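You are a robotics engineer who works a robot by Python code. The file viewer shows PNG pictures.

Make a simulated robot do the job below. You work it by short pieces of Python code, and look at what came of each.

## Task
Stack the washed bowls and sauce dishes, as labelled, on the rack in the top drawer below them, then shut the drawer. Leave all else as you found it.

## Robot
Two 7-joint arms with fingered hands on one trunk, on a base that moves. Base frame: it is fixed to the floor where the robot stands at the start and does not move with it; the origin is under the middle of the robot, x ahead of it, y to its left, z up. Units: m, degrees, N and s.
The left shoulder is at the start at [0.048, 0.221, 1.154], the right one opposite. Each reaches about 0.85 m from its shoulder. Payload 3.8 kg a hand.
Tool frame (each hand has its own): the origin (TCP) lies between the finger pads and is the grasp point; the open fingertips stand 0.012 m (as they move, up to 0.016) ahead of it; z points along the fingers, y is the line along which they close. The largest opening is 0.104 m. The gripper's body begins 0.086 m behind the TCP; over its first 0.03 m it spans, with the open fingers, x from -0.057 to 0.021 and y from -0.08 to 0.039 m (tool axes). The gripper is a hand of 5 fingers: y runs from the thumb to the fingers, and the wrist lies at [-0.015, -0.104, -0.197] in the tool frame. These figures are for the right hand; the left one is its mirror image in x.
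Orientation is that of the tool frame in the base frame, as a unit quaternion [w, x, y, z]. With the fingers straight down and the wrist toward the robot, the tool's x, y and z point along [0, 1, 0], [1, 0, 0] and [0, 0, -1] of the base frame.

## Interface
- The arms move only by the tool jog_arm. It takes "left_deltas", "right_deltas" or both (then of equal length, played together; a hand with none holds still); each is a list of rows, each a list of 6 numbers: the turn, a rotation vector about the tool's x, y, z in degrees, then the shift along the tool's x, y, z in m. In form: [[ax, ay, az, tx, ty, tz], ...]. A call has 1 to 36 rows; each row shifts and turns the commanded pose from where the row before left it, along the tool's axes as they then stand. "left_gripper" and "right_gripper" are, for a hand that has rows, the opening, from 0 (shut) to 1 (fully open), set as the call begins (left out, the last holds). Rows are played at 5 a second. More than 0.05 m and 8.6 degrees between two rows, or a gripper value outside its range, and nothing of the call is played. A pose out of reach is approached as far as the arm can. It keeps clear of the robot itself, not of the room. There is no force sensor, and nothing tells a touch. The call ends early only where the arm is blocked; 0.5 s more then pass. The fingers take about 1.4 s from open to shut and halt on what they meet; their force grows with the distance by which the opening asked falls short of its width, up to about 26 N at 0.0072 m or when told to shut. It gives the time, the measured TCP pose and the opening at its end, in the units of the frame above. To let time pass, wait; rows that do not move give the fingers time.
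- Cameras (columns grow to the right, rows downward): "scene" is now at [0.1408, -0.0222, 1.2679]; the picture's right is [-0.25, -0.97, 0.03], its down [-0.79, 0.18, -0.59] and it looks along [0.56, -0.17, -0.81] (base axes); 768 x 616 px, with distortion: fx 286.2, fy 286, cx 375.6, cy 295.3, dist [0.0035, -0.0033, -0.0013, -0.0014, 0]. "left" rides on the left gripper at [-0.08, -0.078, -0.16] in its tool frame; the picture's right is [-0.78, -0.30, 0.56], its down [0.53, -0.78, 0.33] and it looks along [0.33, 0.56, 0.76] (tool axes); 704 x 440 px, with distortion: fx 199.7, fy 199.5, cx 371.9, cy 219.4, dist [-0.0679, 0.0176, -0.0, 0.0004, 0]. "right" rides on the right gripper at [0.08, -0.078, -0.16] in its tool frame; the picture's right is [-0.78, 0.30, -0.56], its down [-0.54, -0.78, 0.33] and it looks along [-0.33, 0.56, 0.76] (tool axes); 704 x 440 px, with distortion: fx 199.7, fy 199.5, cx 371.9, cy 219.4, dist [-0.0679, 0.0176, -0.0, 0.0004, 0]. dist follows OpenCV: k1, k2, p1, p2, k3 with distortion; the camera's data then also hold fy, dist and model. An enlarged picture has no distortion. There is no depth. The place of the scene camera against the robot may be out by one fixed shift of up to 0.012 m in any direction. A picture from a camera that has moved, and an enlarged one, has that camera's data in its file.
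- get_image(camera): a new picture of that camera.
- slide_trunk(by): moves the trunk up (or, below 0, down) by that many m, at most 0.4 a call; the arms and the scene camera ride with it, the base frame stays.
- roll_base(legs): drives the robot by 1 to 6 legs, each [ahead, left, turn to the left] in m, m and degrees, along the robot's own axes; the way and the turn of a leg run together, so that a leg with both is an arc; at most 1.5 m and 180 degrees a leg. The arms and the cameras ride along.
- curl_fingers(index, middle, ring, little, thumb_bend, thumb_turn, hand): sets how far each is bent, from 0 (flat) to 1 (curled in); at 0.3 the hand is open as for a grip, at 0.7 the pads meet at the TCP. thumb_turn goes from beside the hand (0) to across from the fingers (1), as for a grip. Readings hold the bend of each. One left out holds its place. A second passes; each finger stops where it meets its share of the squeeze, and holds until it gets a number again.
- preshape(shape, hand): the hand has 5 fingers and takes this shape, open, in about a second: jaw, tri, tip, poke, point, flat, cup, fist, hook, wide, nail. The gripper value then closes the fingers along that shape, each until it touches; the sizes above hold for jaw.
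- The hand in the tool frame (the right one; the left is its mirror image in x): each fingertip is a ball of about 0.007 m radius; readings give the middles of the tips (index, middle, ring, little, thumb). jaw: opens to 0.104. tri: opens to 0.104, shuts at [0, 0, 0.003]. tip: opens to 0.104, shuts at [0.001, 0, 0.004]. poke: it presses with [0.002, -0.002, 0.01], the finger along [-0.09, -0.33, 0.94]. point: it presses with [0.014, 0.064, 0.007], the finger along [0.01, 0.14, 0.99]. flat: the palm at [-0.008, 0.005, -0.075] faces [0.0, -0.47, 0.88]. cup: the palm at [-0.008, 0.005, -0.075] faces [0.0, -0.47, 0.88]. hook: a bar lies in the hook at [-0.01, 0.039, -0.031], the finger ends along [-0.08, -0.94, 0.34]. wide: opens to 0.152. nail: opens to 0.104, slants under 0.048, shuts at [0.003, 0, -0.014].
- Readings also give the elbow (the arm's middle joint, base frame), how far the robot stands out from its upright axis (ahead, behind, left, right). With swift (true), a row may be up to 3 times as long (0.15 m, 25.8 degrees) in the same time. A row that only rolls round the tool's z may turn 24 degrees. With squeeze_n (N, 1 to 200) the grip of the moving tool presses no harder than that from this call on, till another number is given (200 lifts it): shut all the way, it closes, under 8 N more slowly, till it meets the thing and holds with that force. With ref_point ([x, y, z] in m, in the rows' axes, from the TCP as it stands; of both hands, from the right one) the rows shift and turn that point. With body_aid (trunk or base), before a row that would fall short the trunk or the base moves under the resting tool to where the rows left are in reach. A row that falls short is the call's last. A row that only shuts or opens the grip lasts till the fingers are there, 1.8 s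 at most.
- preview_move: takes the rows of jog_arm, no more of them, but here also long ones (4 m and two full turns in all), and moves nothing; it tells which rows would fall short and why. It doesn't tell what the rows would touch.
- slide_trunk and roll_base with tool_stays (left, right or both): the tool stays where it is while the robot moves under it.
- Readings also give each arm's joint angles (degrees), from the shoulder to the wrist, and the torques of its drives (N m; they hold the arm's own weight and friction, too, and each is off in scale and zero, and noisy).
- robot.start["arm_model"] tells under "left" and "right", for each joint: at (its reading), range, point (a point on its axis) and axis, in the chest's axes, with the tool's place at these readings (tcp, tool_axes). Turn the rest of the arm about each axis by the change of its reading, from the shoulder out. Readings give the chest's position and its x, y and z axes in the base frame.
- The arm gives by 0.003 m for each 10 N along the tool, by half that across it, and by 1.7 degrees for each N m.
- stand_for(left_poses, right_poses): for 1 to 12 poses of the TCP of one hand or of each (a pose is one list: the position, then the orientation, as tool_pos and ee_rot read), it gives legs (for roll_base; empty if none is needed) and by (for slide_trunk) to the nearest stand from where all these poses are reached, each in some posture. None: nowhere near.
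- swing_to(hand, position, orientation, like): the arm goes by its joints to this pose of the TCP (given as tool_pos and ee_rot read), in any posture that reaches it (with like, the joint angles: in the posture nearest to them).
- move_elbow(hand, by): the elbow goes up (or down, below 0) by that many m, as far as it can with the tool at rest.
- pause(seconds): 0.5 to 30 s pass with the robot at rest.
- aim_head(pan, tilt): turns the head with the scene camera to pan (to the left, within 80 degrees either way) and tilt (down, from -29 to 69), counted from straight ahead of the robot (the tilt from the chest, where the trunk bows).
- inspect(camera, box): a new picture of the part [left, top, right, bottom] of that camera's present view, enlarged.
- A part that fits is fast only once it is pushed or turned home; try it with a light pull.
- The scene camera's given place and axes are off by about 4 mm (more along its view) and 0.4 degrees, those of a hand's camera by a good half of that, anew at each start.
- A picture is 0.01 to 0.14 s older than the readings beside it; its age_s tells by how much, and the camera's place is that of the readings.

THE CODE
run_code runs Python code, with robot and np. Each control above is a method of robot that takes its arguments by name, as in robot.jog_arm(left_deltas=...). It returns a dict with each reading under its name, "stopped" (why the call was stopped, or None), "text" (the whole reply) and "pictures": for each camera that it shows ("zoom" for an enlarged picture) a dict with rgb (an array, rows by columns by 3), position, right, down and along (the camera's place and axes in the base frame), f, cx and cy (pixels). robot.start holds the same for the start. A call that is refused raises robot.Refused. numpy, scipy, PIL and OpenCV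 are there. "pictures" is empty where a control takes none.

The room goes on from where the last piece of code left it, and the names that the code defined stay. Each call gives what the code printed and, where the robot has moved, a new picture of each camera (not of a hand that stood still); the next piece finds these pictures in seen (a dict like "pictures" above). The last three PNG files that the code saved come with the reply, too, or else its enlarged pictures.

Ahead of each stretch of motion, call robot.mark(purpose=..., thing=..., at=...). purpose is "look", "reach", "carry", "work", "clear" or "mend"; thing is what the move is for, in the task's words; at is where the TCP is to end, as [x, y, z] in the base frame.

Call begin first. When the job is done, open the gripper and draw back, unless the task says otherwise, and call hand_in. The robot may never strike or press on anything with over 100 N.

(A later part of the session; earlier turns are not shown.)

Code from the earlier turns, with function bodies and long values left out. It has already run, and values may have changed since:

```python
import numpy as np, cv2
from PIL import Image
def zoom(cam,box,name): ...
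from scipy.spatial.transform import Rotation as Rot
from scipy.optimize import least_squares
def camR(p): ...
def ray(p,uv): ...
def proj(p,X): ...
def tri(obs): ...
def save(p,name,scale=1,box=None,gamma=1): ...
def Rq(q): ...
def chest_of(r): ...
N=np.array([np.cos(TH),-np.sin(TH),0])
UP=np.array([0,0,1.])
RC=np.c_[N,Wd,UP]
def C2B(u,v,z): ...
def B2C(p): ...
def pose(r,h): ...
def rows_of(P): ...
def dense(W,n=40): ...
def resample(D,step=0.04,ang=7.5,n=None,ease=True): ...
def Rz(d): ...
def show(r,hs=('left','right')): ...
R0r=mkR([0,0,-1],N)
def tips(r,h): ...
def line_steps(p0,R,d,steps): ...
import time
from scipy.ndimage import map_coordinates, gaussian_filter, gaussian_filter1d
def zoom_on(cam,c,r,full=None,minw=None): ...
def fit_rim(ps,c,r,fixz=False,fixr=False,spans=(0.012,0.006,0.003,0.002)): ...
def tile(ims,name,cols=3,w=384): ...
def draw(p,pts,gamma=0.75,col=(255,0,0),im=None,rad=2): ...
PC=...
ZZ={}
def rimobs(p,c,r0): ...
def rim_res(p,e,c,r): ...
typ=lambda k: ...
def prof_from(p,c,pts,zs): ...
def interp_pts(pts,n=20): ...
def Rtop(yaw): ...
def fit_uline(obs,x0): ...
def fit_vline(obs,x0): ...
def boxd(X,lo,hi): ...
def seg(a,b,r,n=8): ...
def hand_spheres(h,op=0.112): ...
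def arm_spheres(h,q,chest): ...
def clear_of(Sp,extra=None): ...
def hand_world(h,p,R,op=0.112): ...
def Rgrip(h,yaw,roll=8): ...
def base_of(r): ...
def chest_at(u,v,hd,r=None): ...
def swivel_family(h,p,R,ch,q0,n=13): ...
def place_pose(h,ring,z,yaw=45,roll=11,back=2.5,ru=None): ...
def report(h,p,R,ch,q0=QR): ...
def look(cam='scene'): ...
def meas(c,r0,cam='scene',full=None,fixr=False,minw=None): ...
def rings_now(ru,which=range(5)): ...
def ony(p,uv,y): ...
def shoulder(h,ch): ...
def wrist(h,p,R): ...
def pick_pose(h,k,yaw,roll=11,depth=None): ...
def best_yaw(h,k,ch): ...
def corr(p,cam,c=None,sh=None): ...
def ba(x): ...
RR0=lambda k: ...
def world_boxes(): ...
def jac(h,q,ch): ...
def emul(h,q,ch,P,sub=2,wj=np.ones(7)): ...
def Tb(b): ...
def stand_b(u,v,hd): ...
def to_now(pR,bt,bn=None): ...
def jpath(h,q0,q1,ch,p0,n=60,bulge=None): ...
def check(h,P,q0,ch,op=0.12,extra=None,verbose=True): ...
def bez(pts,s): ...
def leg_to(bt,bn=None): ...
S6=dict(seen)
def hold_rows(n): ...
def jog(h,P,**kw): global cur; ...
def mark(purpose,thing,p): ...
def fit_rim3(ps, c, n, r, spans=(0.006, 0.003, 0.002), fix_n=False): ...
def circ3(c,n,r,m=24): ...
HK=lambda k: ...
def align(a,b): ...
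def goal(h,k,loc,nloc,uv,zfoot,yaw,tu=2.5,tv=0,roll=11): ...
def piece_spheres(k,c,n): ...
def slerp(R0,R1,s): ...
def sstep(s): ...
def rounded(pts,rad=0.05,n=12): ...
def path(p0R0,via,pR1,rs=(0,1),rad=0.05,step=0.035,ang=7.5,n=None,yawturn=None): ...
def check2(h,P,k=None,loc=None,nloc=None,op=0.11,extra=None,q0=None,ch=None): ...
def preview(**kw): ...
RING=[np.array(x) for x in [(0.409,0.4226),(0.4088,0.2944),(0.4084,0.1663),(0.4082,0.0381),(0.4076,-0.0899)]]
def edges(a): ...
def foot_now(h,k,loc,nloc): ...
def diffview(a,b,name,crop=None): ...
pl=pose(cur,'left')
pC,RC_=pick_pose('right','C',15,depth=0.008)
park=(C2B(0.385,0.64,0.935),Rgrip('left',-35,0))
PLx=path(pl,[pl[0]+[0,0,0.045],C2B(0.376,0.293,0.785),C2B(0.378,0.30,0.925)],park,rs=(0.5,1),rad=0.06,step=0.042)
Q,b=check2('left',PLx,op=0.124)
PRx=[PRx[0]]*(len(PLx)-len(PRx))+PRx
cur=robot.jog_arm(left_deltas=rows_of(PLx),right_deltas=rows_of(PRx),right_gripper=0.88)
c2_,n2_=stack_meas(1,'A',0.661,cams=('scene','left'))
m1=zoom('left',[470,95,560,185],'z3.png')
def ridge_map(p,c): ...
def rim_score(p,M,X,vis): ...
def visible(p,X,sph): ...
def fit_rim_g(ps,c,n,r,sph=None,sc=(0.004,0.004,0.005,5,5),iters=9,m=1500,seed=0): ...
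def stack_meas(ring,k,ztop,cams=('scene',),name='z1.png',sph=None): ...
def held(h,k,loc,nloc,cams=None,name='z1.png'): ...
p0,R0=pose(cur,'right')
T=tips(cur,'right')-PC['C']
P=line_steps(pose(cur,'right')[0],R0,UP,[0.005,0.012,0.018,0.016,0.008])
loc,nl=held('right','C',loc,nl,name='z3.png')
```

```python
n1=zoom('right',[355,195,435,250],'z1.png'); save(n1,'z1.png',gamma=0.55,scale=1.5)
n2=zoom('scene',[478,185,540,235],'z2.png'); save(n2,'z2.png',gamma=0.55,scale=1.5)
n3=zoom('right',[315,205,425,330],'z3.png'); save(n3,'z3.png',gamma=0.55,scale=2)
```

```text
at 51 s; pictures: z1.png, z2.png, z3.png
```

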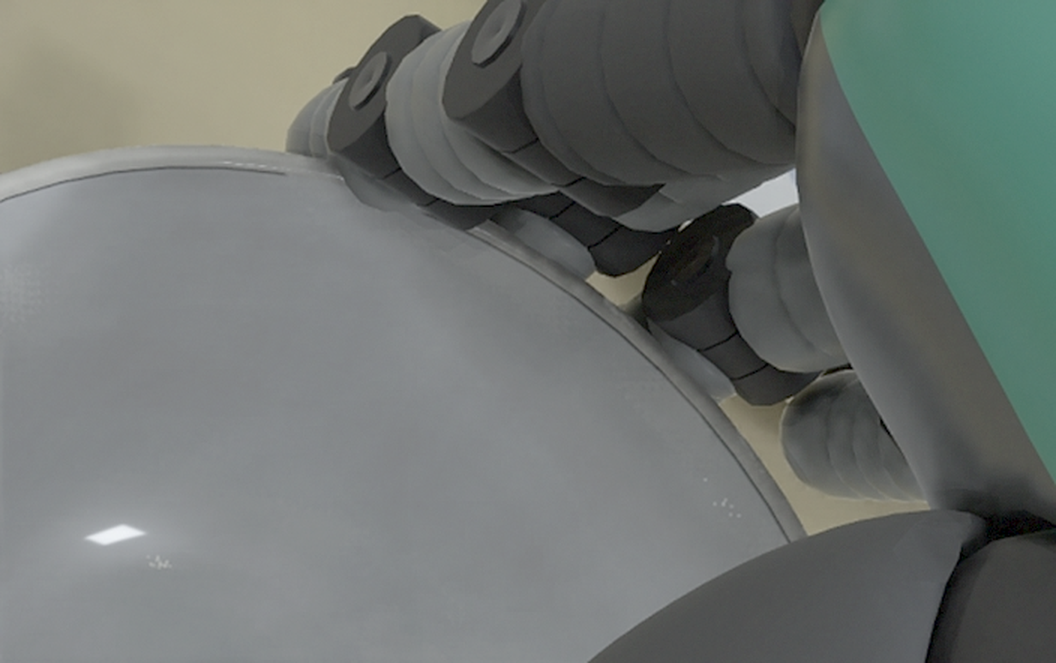

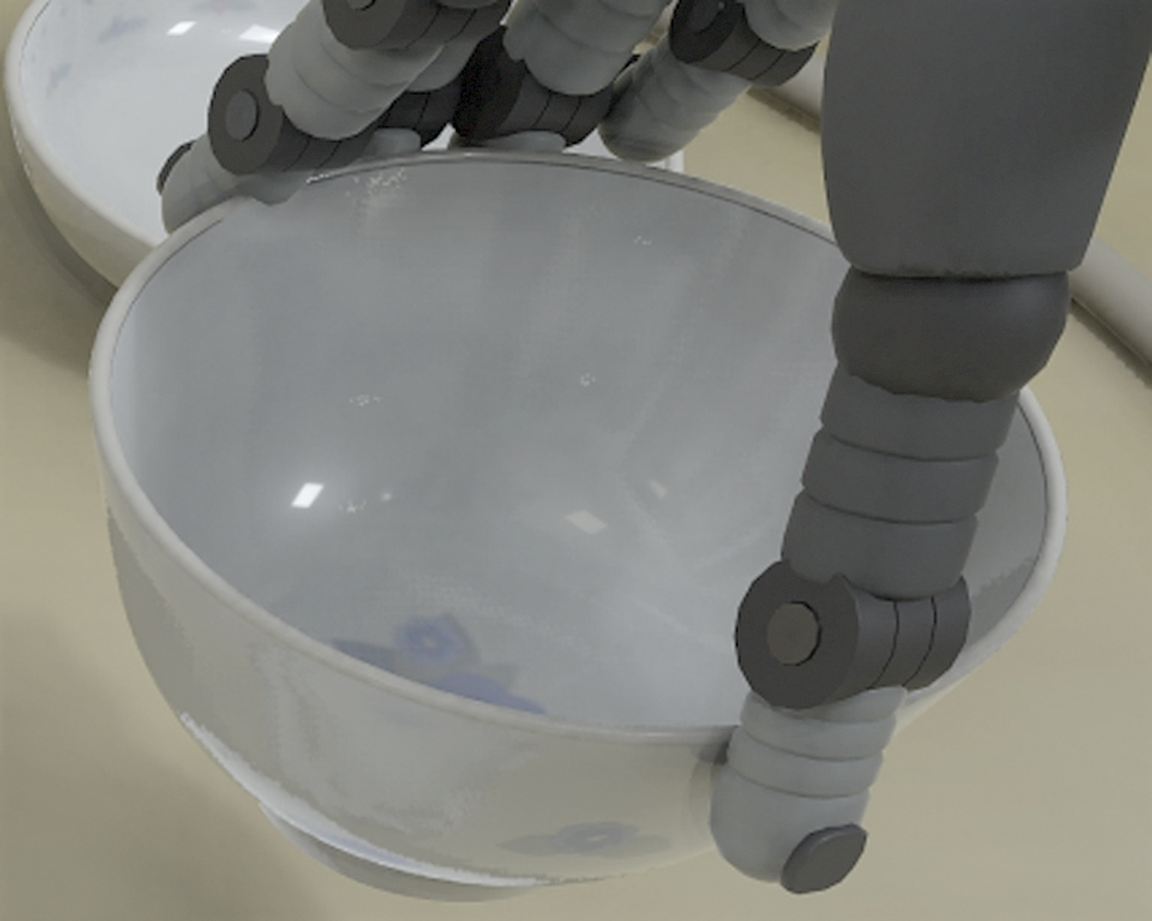

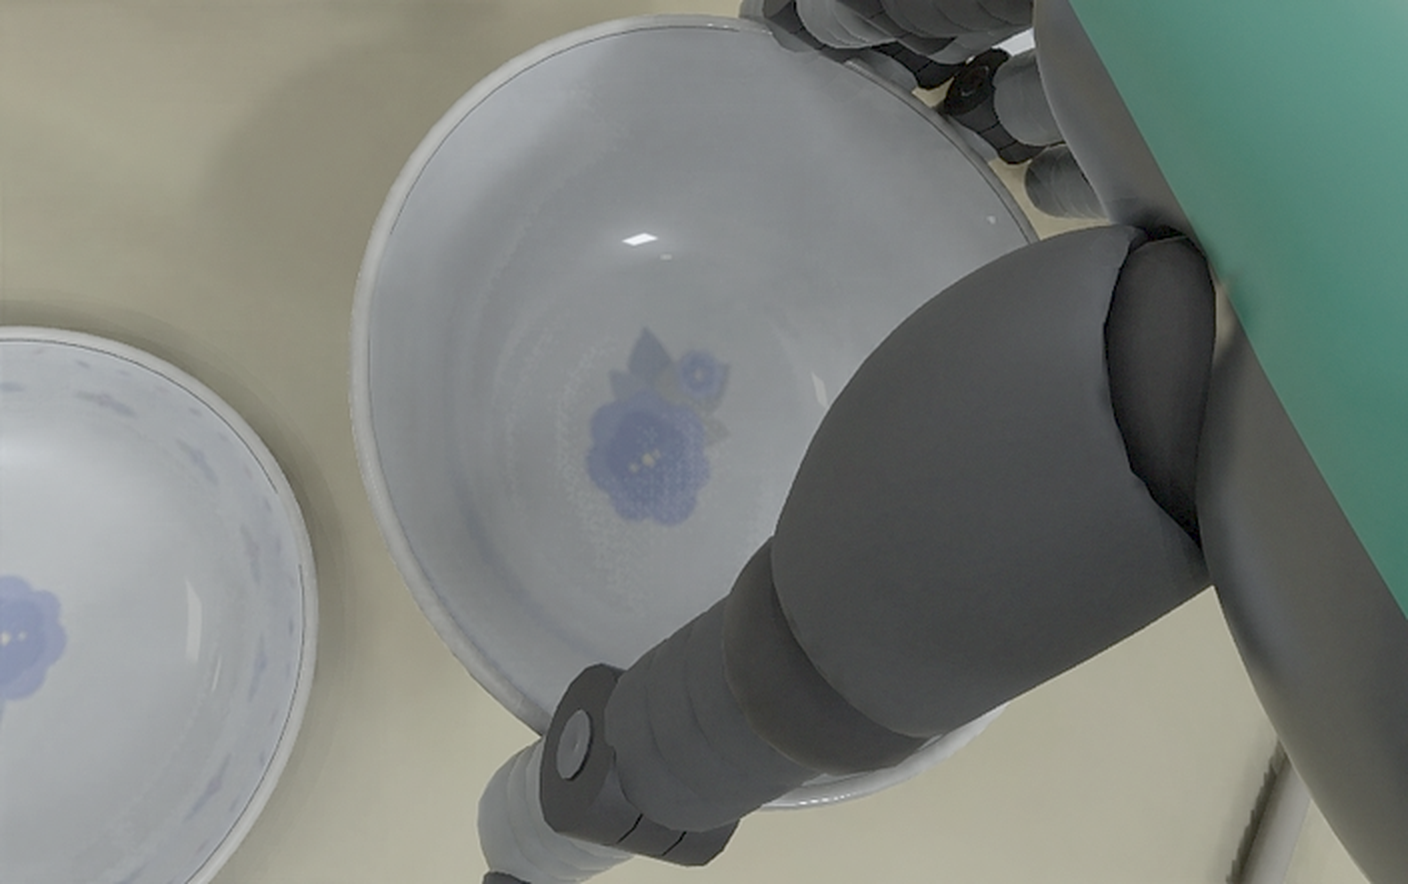

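```python
def feat_maps(p,sg):
    g=np.log(p['rgb'].astype(float)+10); m=g.mean(2)
    Hs=[gaussian_filter(m,sg,order=o)*sg*sg for o in [(0,2),(2,0),(1,1)]]
    G=[[gaussian_filter(ch,sg,order=o)*sg for o in [(0,1),(1,0)]] for ch in (m,(g[:,:,2]-g[:,:,0])*1.5)]
    return Hs,G
def pix(p,X):
    cc=(X-p['position'])@camR(p).T; return cc[...,:2]/cc[...,2:]*p['f']+[p['cx'],p['cy']],cc[...,2]
def samp(m,uv): return map_coordinates(m,[uv[...,1].ravel(),uv[...,0].ravel()],order=1,mode='constant').reshape(uv.shape[:-1])
def rim_score2(p,M,X,Xl,vis,wl,we):
    uv,dep=pix(p,X);ul,_=pix(p,Xl)
    tg=np.roll(uv,-1,-2)-np.roll(uv,1,-2);tg/=np.linalg.norm(tg,axis=-1,keepdims=True);nr=np.stack([tg[...,1],-tg[...,0]],-1)
    nr*=np.sign(((uv-uv.mean(-2,keepdims=True))*nr).sum(-1,keepdims=True));nx,ny=nr[...,0],nr[...,1]
    Hs,G=M
    dd=lambda u:samp(Hs[0],u)*nx*nx+samp(Hs[1],u)*ny*ny+2*samp(Hs[2],u)*nx*ny
    ue=uv+nr*(0.001*p['f']/dep)[...,None]
    e=np.sqrt(sum((samp(gx,ue)*nx+samp(gy,ue)*ny)**2 for gx,gy in G))
    sc=wl*np.tanh(dd(ul)/0.03)+we*np.tanh(e/0.06)+0.5*np.tanh(-dd(uv)/0.03)*(1-0.5*wl)
    return (sc*vis).sum(-1)
def fit_rim_g(ps,c,n,r,sph=None,sc=(0.004,0.004,0.005,5,5),iters=12,m=1000,seed=0,cache={}):
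    rng=np.random.default_rng(seed);c=np.array(c,float);n=np.array(n,float)
    a=np.cross([0,1,0],n);a/=np.linalg.norm(a);F=np.c_[a,np.cross(n,a),n]
    t=np.linspace(0,2*np.pi,120,endpoint=False);ub=np.c_[np.cos(t),np.sin(t),0*t]
    X0=r*ub@F.T+c;vis=[visible(p,X0,sph) for p in ps];W=[]
    for p in ps:
        v=p['position']-X0;v/=np.linalg.norm(v,axis=1,keepdims=True)
        fin=(v*(-(ub@F.T)*0.93+n*0.37)).sum(1); W.append((1.0*(fin>0.05),np.where(fin>0,1.0,0.4)))
    Ms=[]
    for p in ps:
        pxm=p['f']/((c-p['position'])@p['along']);s0=max(0.00035*pxm,0.9);Ms.append([feat_maps(p,s0*k) for k in(3,1.7,1)])
    mu=np.zeros(5);Cv=np.diag(np.array(sc,float)**2)
    for it in range(iters):
        Y=rng.multivariate_normal(mu,Cv,m*(5 if it==0 else 1))
        Rr=Rot.from_rotvec(np.c_[np.radians(Y[:,3:]),np.zeros(len(Y))]).as_matrix()
        U=np.einsum('kij,nj->kni',Rr,ub);X=(r*U+Y[:,None,:3])@F.T+c;Xl=((r-0.001)*U+Y[:,None,:3])@F.T+c
        lv=0 if it<3 else(1 if it<6 else 2)
        S=sum(rim_score2(p,Ms[i][lv],X,Xl,vis[i],W[i][0]*(0.3 if lv==0 else 1),W[i][1]) for i,p in enumerate(ps))
        E=Y[np.argsort(-S)[:50]];mu=E.mean(0);Cv=np.cov(E.T)*1.7+np.diag([1e-9]*3+[1e-3]*2)
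    n2=F@Rot.from_rotvec([*np.radians(mu[3:]),0]).as_matrix()[:,2]
    return c+F@mu[:3],n2,float(S.max()/sum(v.sum() for v in vis))
t0=time.time()
stack_meas(1,'A',0.661,cams=('scene',));stack_meas(1,'A',0.661,cams=('left',))
held('right','C',loc,nl,cams=['scene'],name='z1.png');held('right','C',loc,nl,cams=['right'],name='z2.png');loc2,nl2=held('right','C',loc,nl,name='z3.png'); print(time.time()-t0)
```

```text
stack 2 rim [0.4089 0.2911 0.6587] foot off ring [0.0039 0.0024] tilt [-3.9 -5.9] q 2.1824
stack 2 rim [0.4083 0.2907 0.6591] foot off ring [0.0031 0.0019] tilt [-3.7 -5.8] q 1.7312
held C shift [ 0.0022 -0.0021 -0.0001] tilt [-0.5  2.3] q 1.437 loc [-0.0072  0.0013 -0.0055] [ 0.227  0.002 -0.974]
held C shift [ 0.0006 -0.0004  0.0007] tilt [-2.3  3.4] q 1.5173 loc [-0.005   0.0001 -0.006 ] [ 0.254 -0.022 -0.967]
held C shift [-0.0004 -0.0005  0.002 ] tilt [0.1 2.2] q 1.4374 loc [-0.0046 -0.0008 -0.0072] [ 0.224  0.012 -0.974]
91.25185298919678
at 51 s; pictures: z1.png, z2.png, z3.png
```

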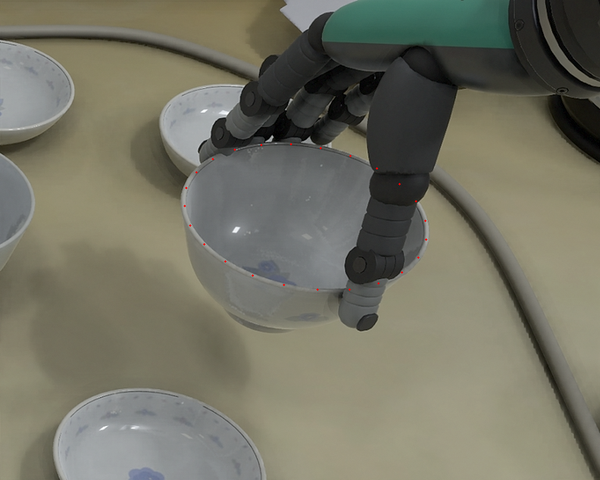

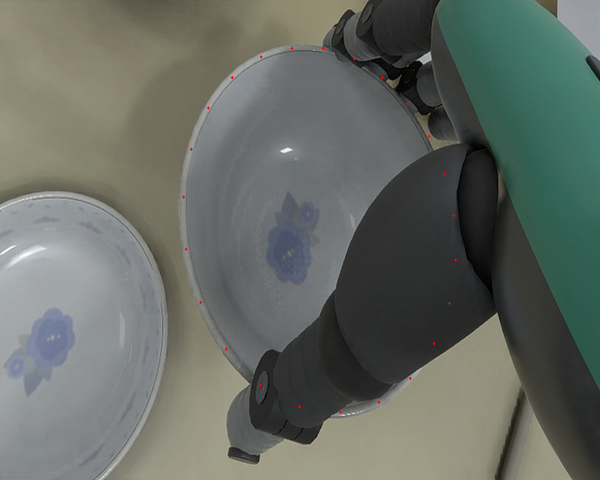

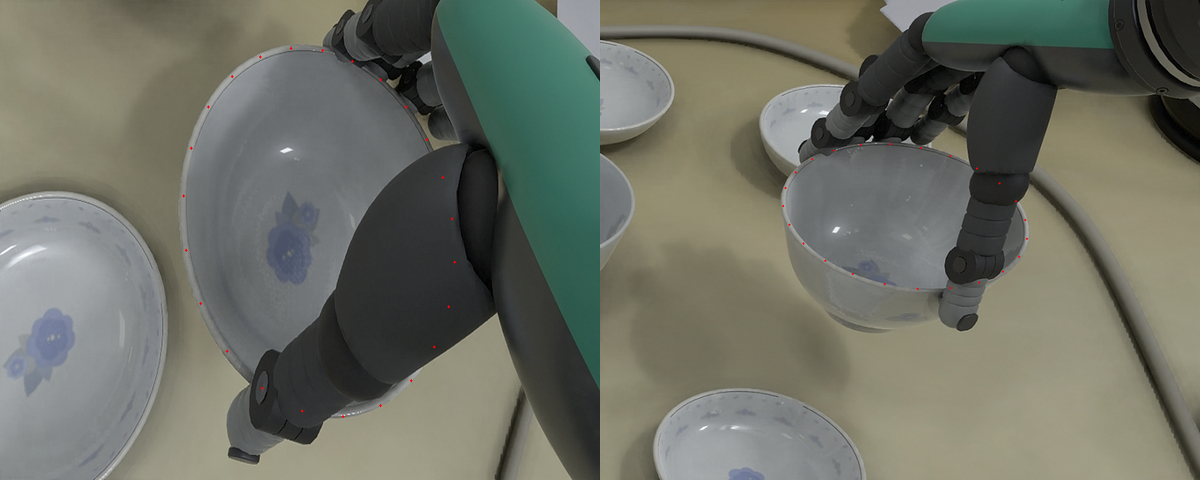

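```python
p,R=pose(cur,'right'); c=p+R@loc2; n=R@nl2
q=corr(n2,'scene'); im=draw(q,circ3(c,n,0.0546,60),gamma=0.55,rad=1); im=draw(q,circ3(c-n*0.056,n,0.0213,40),im=im,col=(0,255,0),rad=1)
Image.fromarray(im).resize((1152,921),Image.LANCZOS).save('z1.png')
q=corr(n3,'right'); im=draw(q,circ3(c,n,0.0546,60),gamma=0.55,rad=1); im=draw(q,c-n*0.045,im=im,col=(0,255,0),rad=1)
Image.fromarray(im).resize((1408,880),Image.LANCZOS).save('z2.png')
q=corr(ZZ['C'][1],'right'); q6=corr(S6['right'],'right')
print(proj(q6,PC['C']-[0,0,0.045]))
Image.fromarray(draw(q6,PC['C']-[0,0,0.045],rad=0)).crop((240,140,330,215)).resize((900,750),Image.LANCZOS).save('z3.png')
```

```text
[286.5997 190.6278]
at 51 s; pictures: z1.png, z2.png, z3.png
```

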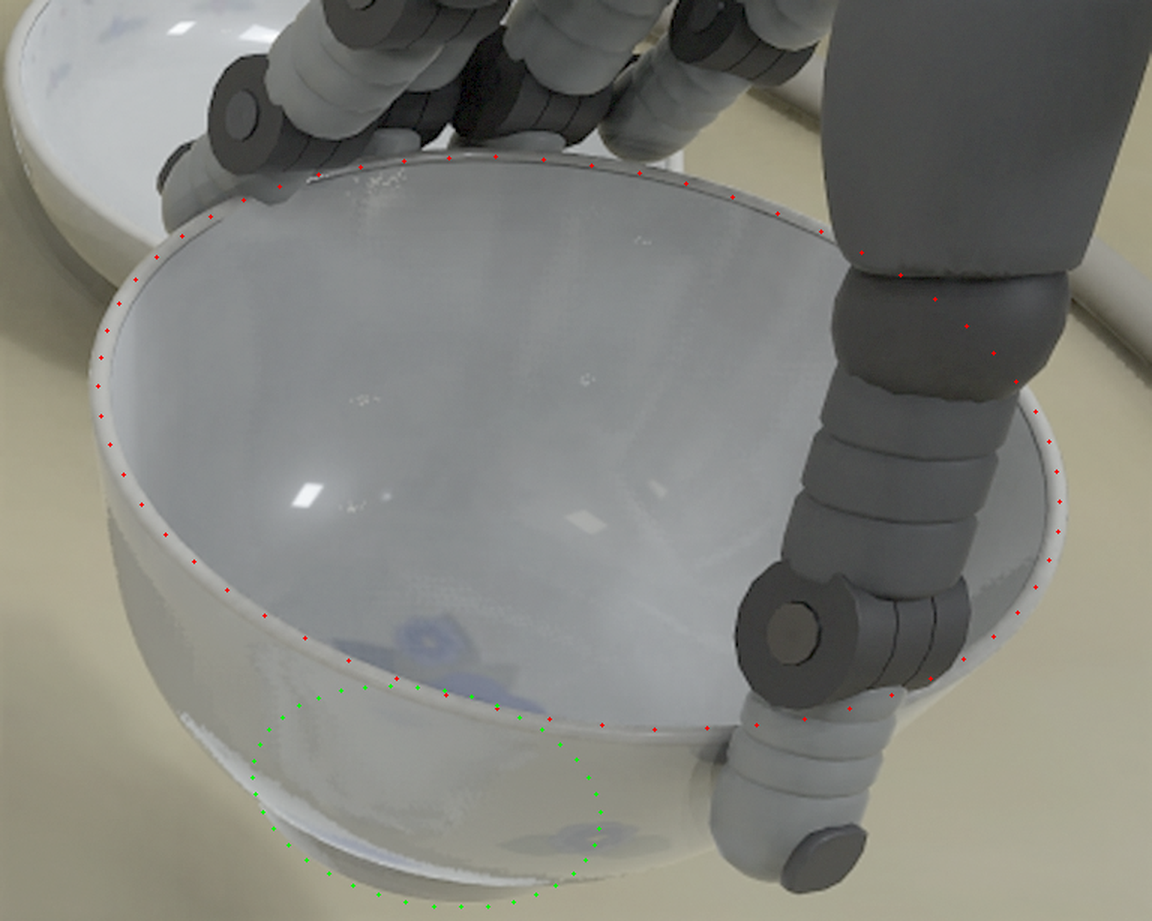

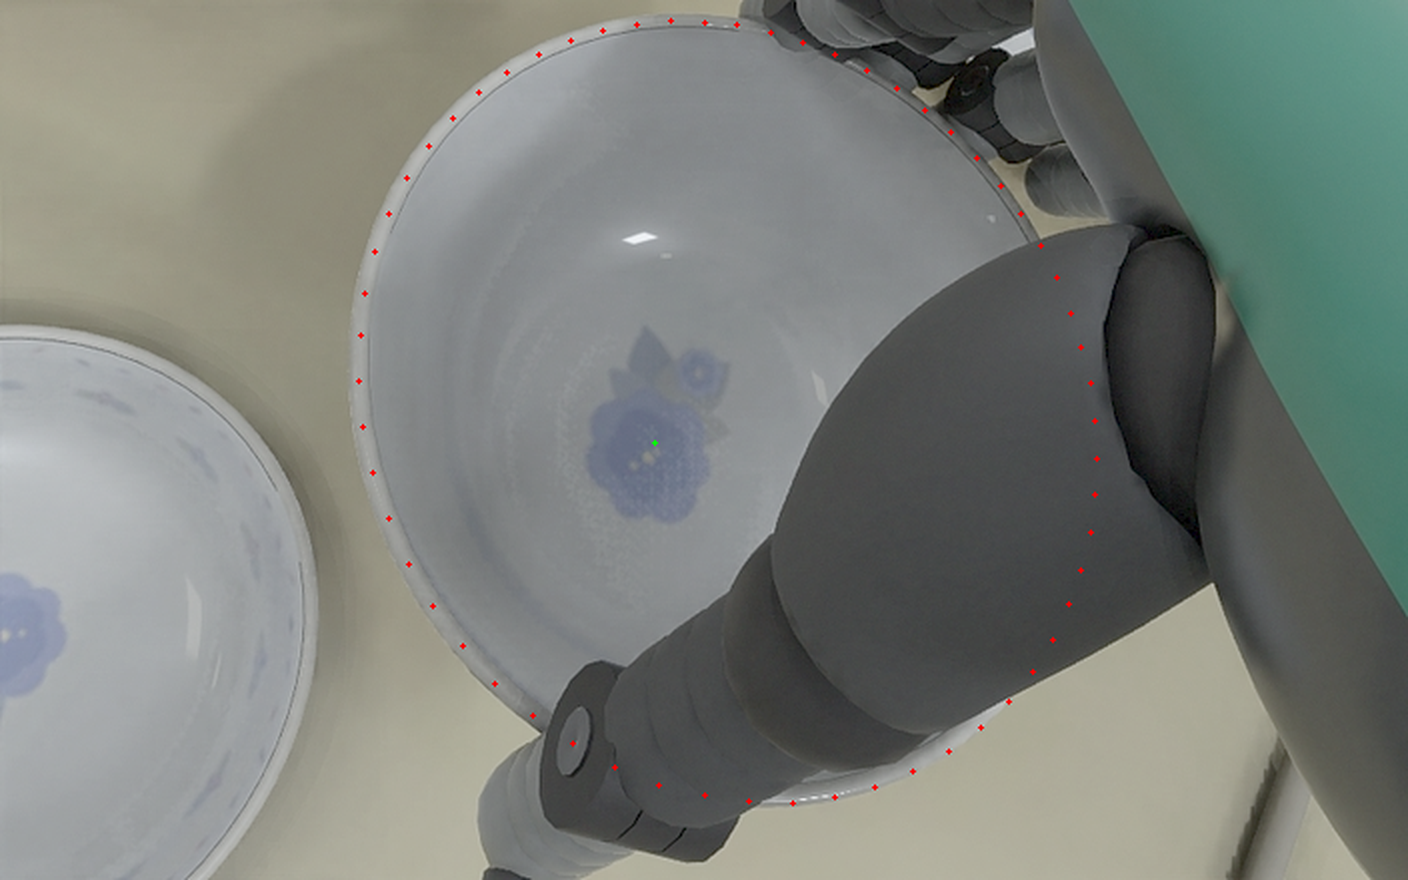

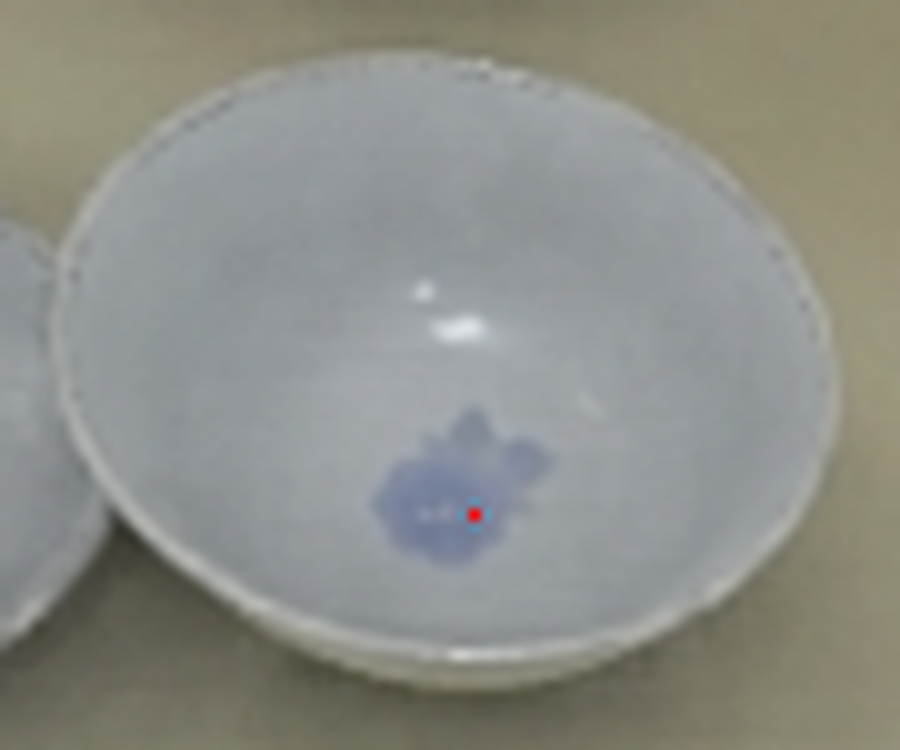

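```python
loc,nl=loc2,nl2; ZM=0.602
STK={1:0.667}
def stacks(skip=None): return {'s%d'%(i+1):(RING[i],0.0565 if i<4 else 0.0515,z) for i,z in STK.items() if i!=skip}
g=goal('right','C',loc,nl,RING[0],ZM+0.016,45,tu=1.5)
P=path(pose(cur,'right'),[C2B(0.56,0.12,1.0),C2B(0.378,0.40,0.99),C2B(0.378,0.42,0.785),g[0]+[0,0,0.035]],g,rs=(0,0.6),rad=0.08,step=0.038)
Q,b=check2('right',P,'C',loc,nl,extra=stacks(0)); print(B2C(g[0]))
gf=goal('right','C',loc,nl,RING[0],ZM,45,tu=1.5); print(np.linalg.norm(wrist('right',*gf)-shoulder('right',chest_of(cur))),clear_of(hand_world('right',*gf,0.12),stacks(0)))
if preview(right=P+[gf]) and min(b.values())>0.012:
    mark('carry','blue-flower bowl',g[0]); jog('right',P); show(cur,['right'])
    print(clear_of(arm_spheres('right',cur['right_joint angles'],chest_of(cur))))
    print(foot_now('right','C',loc,nl))
    loc2,nl2=held('right','C',loc,nl); print(foot_now('right','C',loc2,nl2),RING[0])
```

```text
right 24 rows; end q [ 16. -11. -47.  49.  24. -31.  -7.] q6 min -93.0 q4 49.0 117.0 {'h.face': 0.019, 'h.counter': 0.021, 'h.railL': 0.034, 'h.railF': 0.039, 'h.s2': 0.034, 'a.face': 0.043}
  piece {'face': 0.047, 'railL': 0.04, 'railF': 0.043, 's2': 0.017}
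[0.4067 0.4276 0.6682]
0.6028949460508208 {'face': 0.017, 'bar': 0.057, 'counter': 0.077, 'railR': 0.472, 'railL': 0.031, 'railF': 0.053, 's2': 0.028}
t 55.9 stopped None base [0.0953, 0.2344, -6.4] chest [0.0746, 0.2361, 1.2807] [0.9931, -0.1134, -0.0306] trunk [-0.352, 0.104]
right uvz [0.4045 0.4285 0.6703] [-0.112, 0.432, 0.894, 0.052] open 0.0889 q [28.4, -4.2, -74.2, 49.7, 31.9, -25.3, 16.3] tq [9.04, -6.49, 3.9, 5.92, -0.04, 0.54, 0.0] elbow [0.2296, 0.044, 1.0243]
{'face': 0.05, 'bar': 0.094, 'counter': 0.068, 'railR': 0.323, 'railL': 0.194, 'railF': 0.097}
(array([0.4068, 0.4237, 0.62  ]), array([ 1.5038, -0.2202]))
held C shift [ 0.0279  0.0283 -0.0166] tilt [-2.3 10.2] q 0.8686 loc [-0.0084  0.0389  0.0088] [ 0.39   0.094 -0.916]
(array([0.4384, 0.4418, 0.6043]), array([-2.2991, 10.1857])) [0.409  0.4226]
at 56 s; pictures: scene, right, z1.png
```

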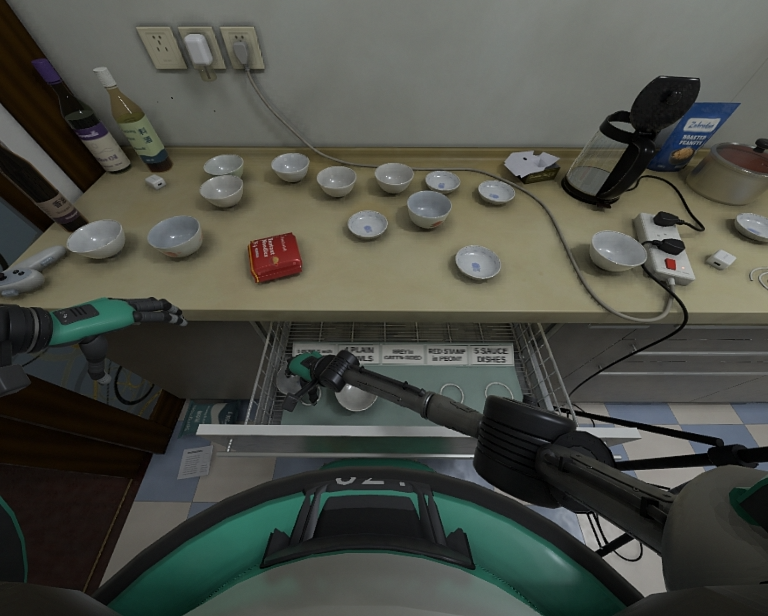

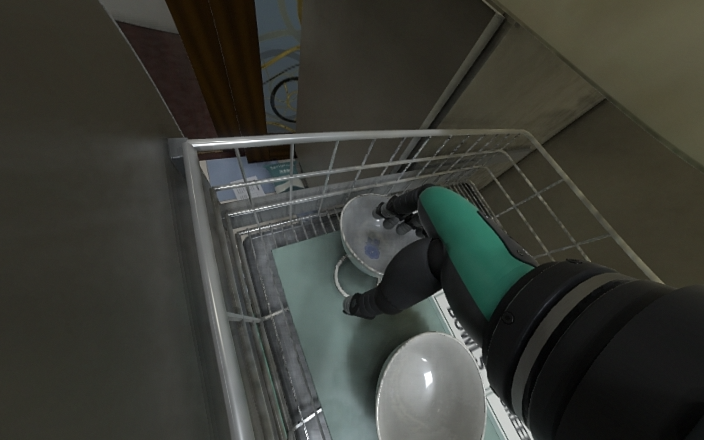

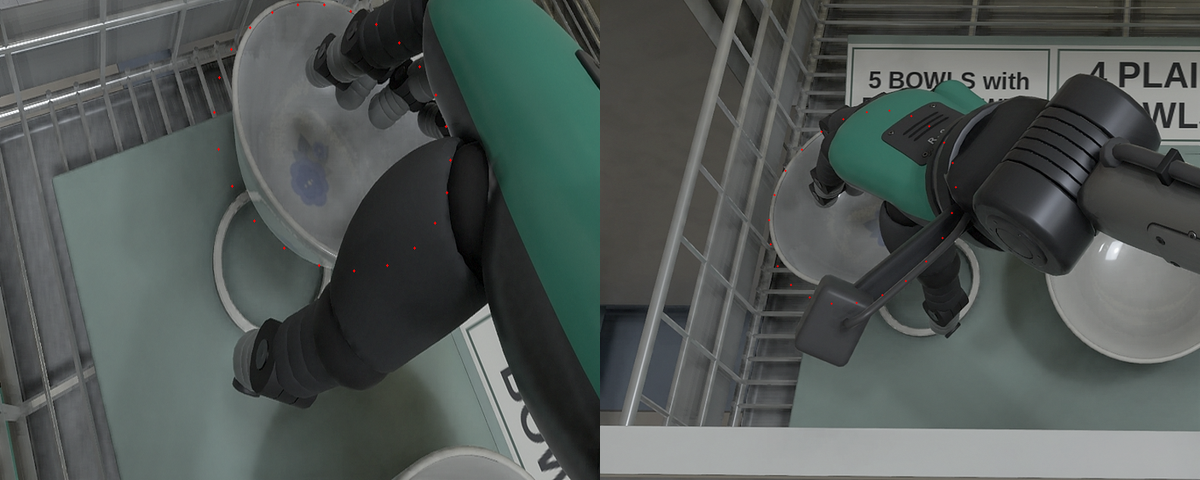

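```python
print(cur['text'])
print(tips(cur,'right')@RC)
o1=zoom('right',[310,170,460,330],'z1.png'); save(o1,'z1.png',gamma=0.6,scale=1.8)
o2=zoom('scene',[262,345,352,417],'z2.png'); save(o2,'z2.png',gamma=0.6,scale=1.3)
o3=zoom('left',[430,140,560,240],'z3.png'); save(o3,'z3.png',gamma=0.6,scale=1.8)
```

```text
time: 55.9
left_tool_pos: [0.4565, 0.5936, 0.9311]
left_ee_rot: [0.002, 0.912, 0.41, 0.0]
left_opening: 0.1231
left_shape: wide
left_bend: [0.26, 0.25, 0.24, 0.19, 0.0, 1.0]
left_fingertips: [[-0.0056, 0.0677, -0.0036], [0.0115, 0.0685, -0.0011], [0.0278, 0.0693, -0.0053], [0.0427, 0.0654, -0.0252], [0.0003, -0.069, -0.0035]]
left_joint angles: [-36.6, 44.1, 35.8, 118.7, 77.5, -67.0, -40.7]
left_joint torques: [2.51, 8.06, 6.38, 3.84, 0.6, 0.45, 0.05]
left_elbow: [0.0601, 0.6773, 1.1082]
right_tool_pos: [0.4514, 0.3787, 0.6703]
right_ee_rot: [-0.112, 0.432, 0.894, 0.052]
right_opening: 0.0889
right_shape: wide
right_bend: [0.36, 0.38, 0.38, 0.37, 0.37, 0.98]
right_fingertips: [[0.0056, 0.0485, 0.005], [-0.0112, 0.0489, 0.0039], [-0.0275, 0.0489, -0.0005], [-0.0433, 0.0512, -0.0161], [0.0002, -0.0493, 0.0028]]
right_joint angles: [28.4, -4.2, -74.2, 49.7, 31.9, -25.3, 16.3]
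right_joint torques: [9.04, -6.49, 3.9, 5.92, -0.04, 0.54, 0.0]
right_elbow: [0.2296, 0.044, 1.0243]
right joints allow a turn about the tool's z of: [20.0, 0.0]
trunk travel left (down, up): [-0.352, 0.104]
robot x, y, heading: [0.0953, 0.2344, -6.4]
stands out: [0.418, 0.363, 0.525, 0.355]
chest position: [0.0746, 0.2361, 1.2807]
chest axes: [[0.9931, -0.1134, -0.0306], [0.1135, 0.9935, -0.0001], [0.0304, -0.0033, 0.9995]]
head pan, tilt: [0.1, 52.0]
[[0.434  0.4675 0.6666]
 [0.446  0.4561 0.6636]
 [0.4579 0.4442 0.6639]
 [0.4731 0.4323 0.6751]
 [0.369  0.3942 0.6678]]
at 56 s; pictures: z1.png, z2.png, z3.png
```

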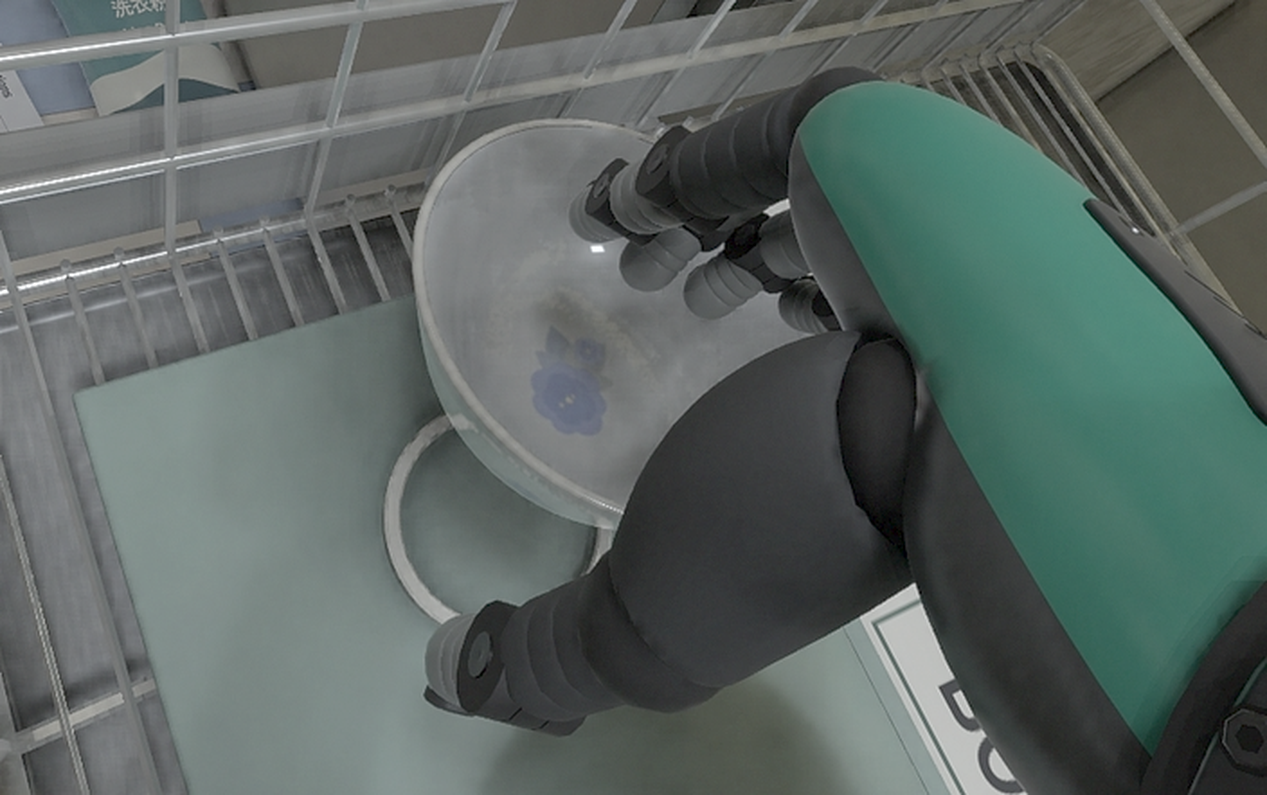

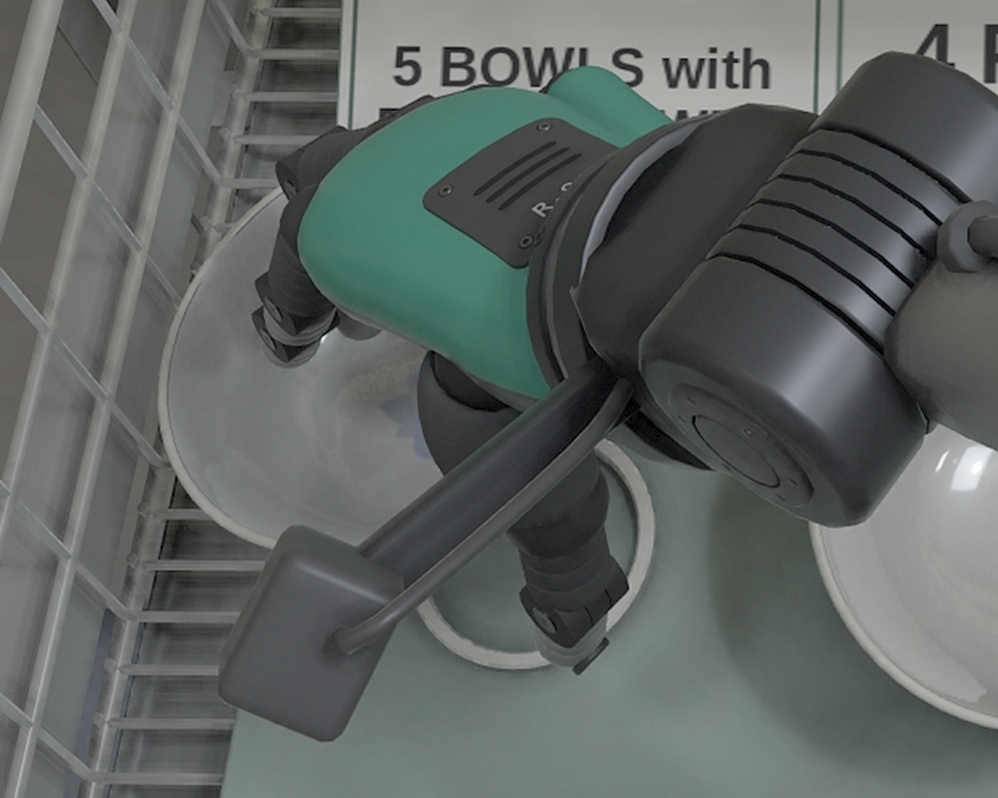

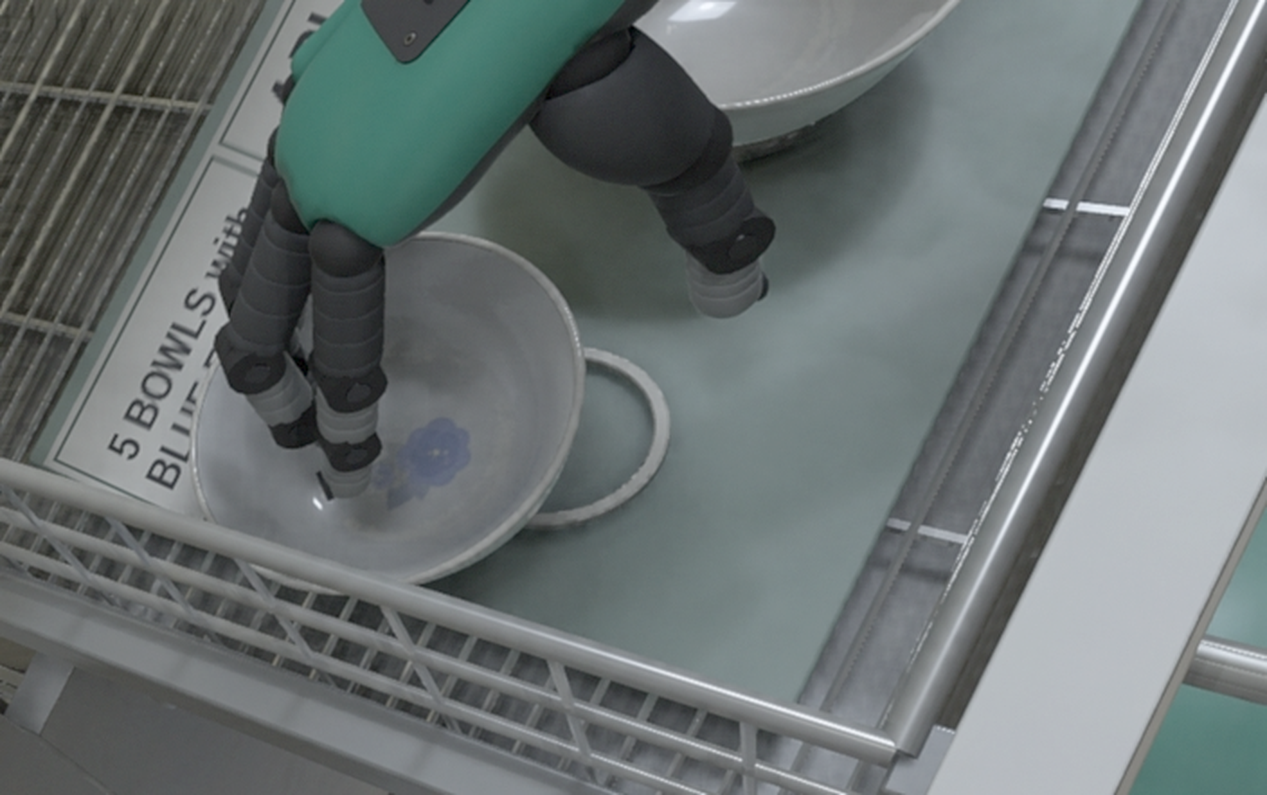

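```python
def pts_fit(obs,c,n,r):
    # obs: list of (picture, pixel list on the rim's middle line)
    def f(y):
        nn=np.r_[y[3:5],1.];nn/=np.linalg.norm(nn);o=[]
        a=np.cross([0,1,0],nn);a/=np.linalg.norm(a);F=np.c_[a,np.cross(nn,a),nn]
        for p,e in obs:
            w=dict(p);w['position']=F.T@(np.array(p['position'])-y[:3])
            for k in('right','down','along'): w[k]=F.T@np.array(p[k])
            o.append(rim_res(w,np.array(e,float),np.zeros(3),r))
        return np.concatenate(o)
    s=least_squares(f,np.r_[c,n[0]/n[2],n[1]/n[2]],x_scale=[.003]*3+[.05]*2);nn=np.r_[s.x[3:5],1.]
    return s.x[:3],nn/np.linalg.norm(nn),np.abs(s.fun).max()
cC,nC,e=pts_fit([(corr(o1,'right'),np.array([(560,122),(480,143),(430,200),(417,280),(450,385),(520,465),(600,512)])/1.8),(corr(o2,'scene'),np.array([(270,197),(195,275),(164,380),(190,485),(260,542)])/1.3),(corr(o3,'left'),np.array([(440,234),(530,268),(580,370),(550,480),(470,558),(195,450)])/1.8)],C2B(0.435,0.46,0.66),UP,0.0546)
print(B2C(cC),np.degrees(B2C(nC)[:2]),e,'foot',B2C(cC-nC*0.0556))
pg,Rg=C2B(0.6955,-0.0436,0.9916),Rq([-0.071,0.651,0.753,0.062])
X,e=tri([(corr(n1,'right'),np.array((372,78))/1.5),(corr(n2,'scene'),np.array((240,115))/1.5)]);print('index DIP cap',Rg.T@(X-pg),e)
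X,e=tri([(corr(n3,'right'),np.array((573,743))/2),(corr(n2,'scene'),np.array((793,633))/1.5)]);print('thumb IP cap',Rg.T@(X-pg),e)
def on_tool_x(p,uv,x):
    v=Rg.T@ray(p,uv);o=Rg.T@(p['position']-pg);return o+v*(x-o[0])/v[0]
for nme,uv in [('DIP',(372,78)),('PIP',(495,30))]: print(nme,on_tool_x(corr(n1,'right'),np.array(uv)/1.5,0.014))
pg,Rg=pose(cur,'right')
for nme,a,b in [('DIP',(597,190),(362,453)),('PIP',(655,160),(352,392))]:
    print(nme,'now',Rg.T@(tri([(corr(o1,'right'),np.array(a)/1.8),(corr(o3,'left'),np.array(b)/1.8)])[0]-pg))
X,e=tri([(corr(o1,'right'),np.array((480,655))/1.8),(corr(o3,'left'),np.array((740,243))/1.8),(corr(o2,'scene'),np.array((547,617))/1.3)]);print('thumb IP now',Rg.T@(X-pg),e)
```

```text
[0.441  0.4497 0.6613] [6.721  6.5781] 0.0012458430684565837 foot [0.4345 0.4434 0.6064]
index DIP cap [ 0.0148  0.0543 -0.0135] [0.0001, 0.0001]
thumb IP cap [ 0.0105 -0.0571 -0.0207] [0.0004, 0.0004]
DIP [ 0.014   0.0561 -0.0117]
PIP [ 0.014   0.0509 -0.031 ]
DIP now [ 0.0156  0.0479 -0.0095]
PIP now [ 0.0164  0.0435 -0.0331]
thumb IP now [ 0.0086 -0.0488 -0.0166] [0.0014, 0.0004, 0.0011]
at 56 s; pictures: none, as the robot has not moved
```

```python
f=look('left')
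for i in [2,3]:
    c=C2B(*RING[i],0.6066);r0=[0,0,0.028,0.030][i]; p=corr(zoom_on('left',c,r0,f),'left'); x,qq=fit_rim([p],c,r0,fixz=True,spans=(0.008,0.004,0.002)); print(i,B2C(x[:3]-c),x[3],qq)
def Rp(h,yaw,th,ro):
    sg=1 if h=='right' else -1
    return Rz(yaw)@R0r@Rot.from_rotvec([np.radians(th),0,0]).as_matrix()@Rot.from_rotvec([0,np.radians(sg*ro),0]).as_matrix()
def rmid(k,d): return {0:0.0546-0.40*d,1:0.0498-0.47*d,2:0.0549-0.27*d}[typ(k)]
def pinch_pose(h,k,yaw,th,ro,d,c=None):
    c=PC[k] if c is None else c
    R=Rp(h,yaw,th,ro); e=Rz(yaw)@N
    pt=c+e*rmid(k,d)-UP*d
    return pt-R@np.array([0,0,0.0035]),R
gD=pinch_pose('right','D',25,20,-15,0.008); preD=(gD[0]-gD[1][:,2]*0.03+UP*0.03,gD[1])
pr=pose(cur,'right')
P=path(pr,[pr[0]+[0,0,0.04],C2B(0.378,0.42,0.79),C2B(0.378,0.39,0.975),C2B(0.54,0.15,1.0)],preD,rs=(0.4,1),rad=0.08,step=0.042)
Q,b=check2('right',P,op=0.09)
if preview(right=P) and min(b.values())>0.012:
    mark('reach','sauce dish',preD[0]); jog('right',P); cur=robot.preshape(shape='jaw',hand='right'); show(cur,['right'])
    cC,nC=stack_meas(0,'C',0.661,cams=('scene','left')) if False else (cC,nC)
```

```text
2 [ 0.0029 -0.0006  0.    ] 0.02972493614496464 0.39166666666666666
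3 [-0.0005 -0.0009  0.    ] 0.02933865926927936 0.575
right 19 rows; end q [ 60.  26. -53.  68.  42. -81.  -2.] q6 min -90.0 q4 50.0 117.0 {'h.face': 0.017, 'h.counter': 0.026, 'h.railL': 0.038, 'h.railF': 0.049}
t 61.3 stopped None base [0.0953, 0.2344, -6.4] chest [0.0748, 0.2359, 1.2806] [0.9931, -0.1134, -0.0307] trunk [-0.352, 0.104]
right uvz [0.667  0.0421 0.9631] [0.004, 0.554, 0.804, -0.216] open 0.1042 q [60.8, 26.2, -53.5, 68.2, 42.3, -81.4, -1.1] tq [16.85, 1.12, 7.12, 4.07, -0.26, 0.26, -0.01] elbow [0.3177, -0.1254, 1.1553]
at 61 s; pictures: scene, right, 368_zoom.png, 369_zoom.png
```

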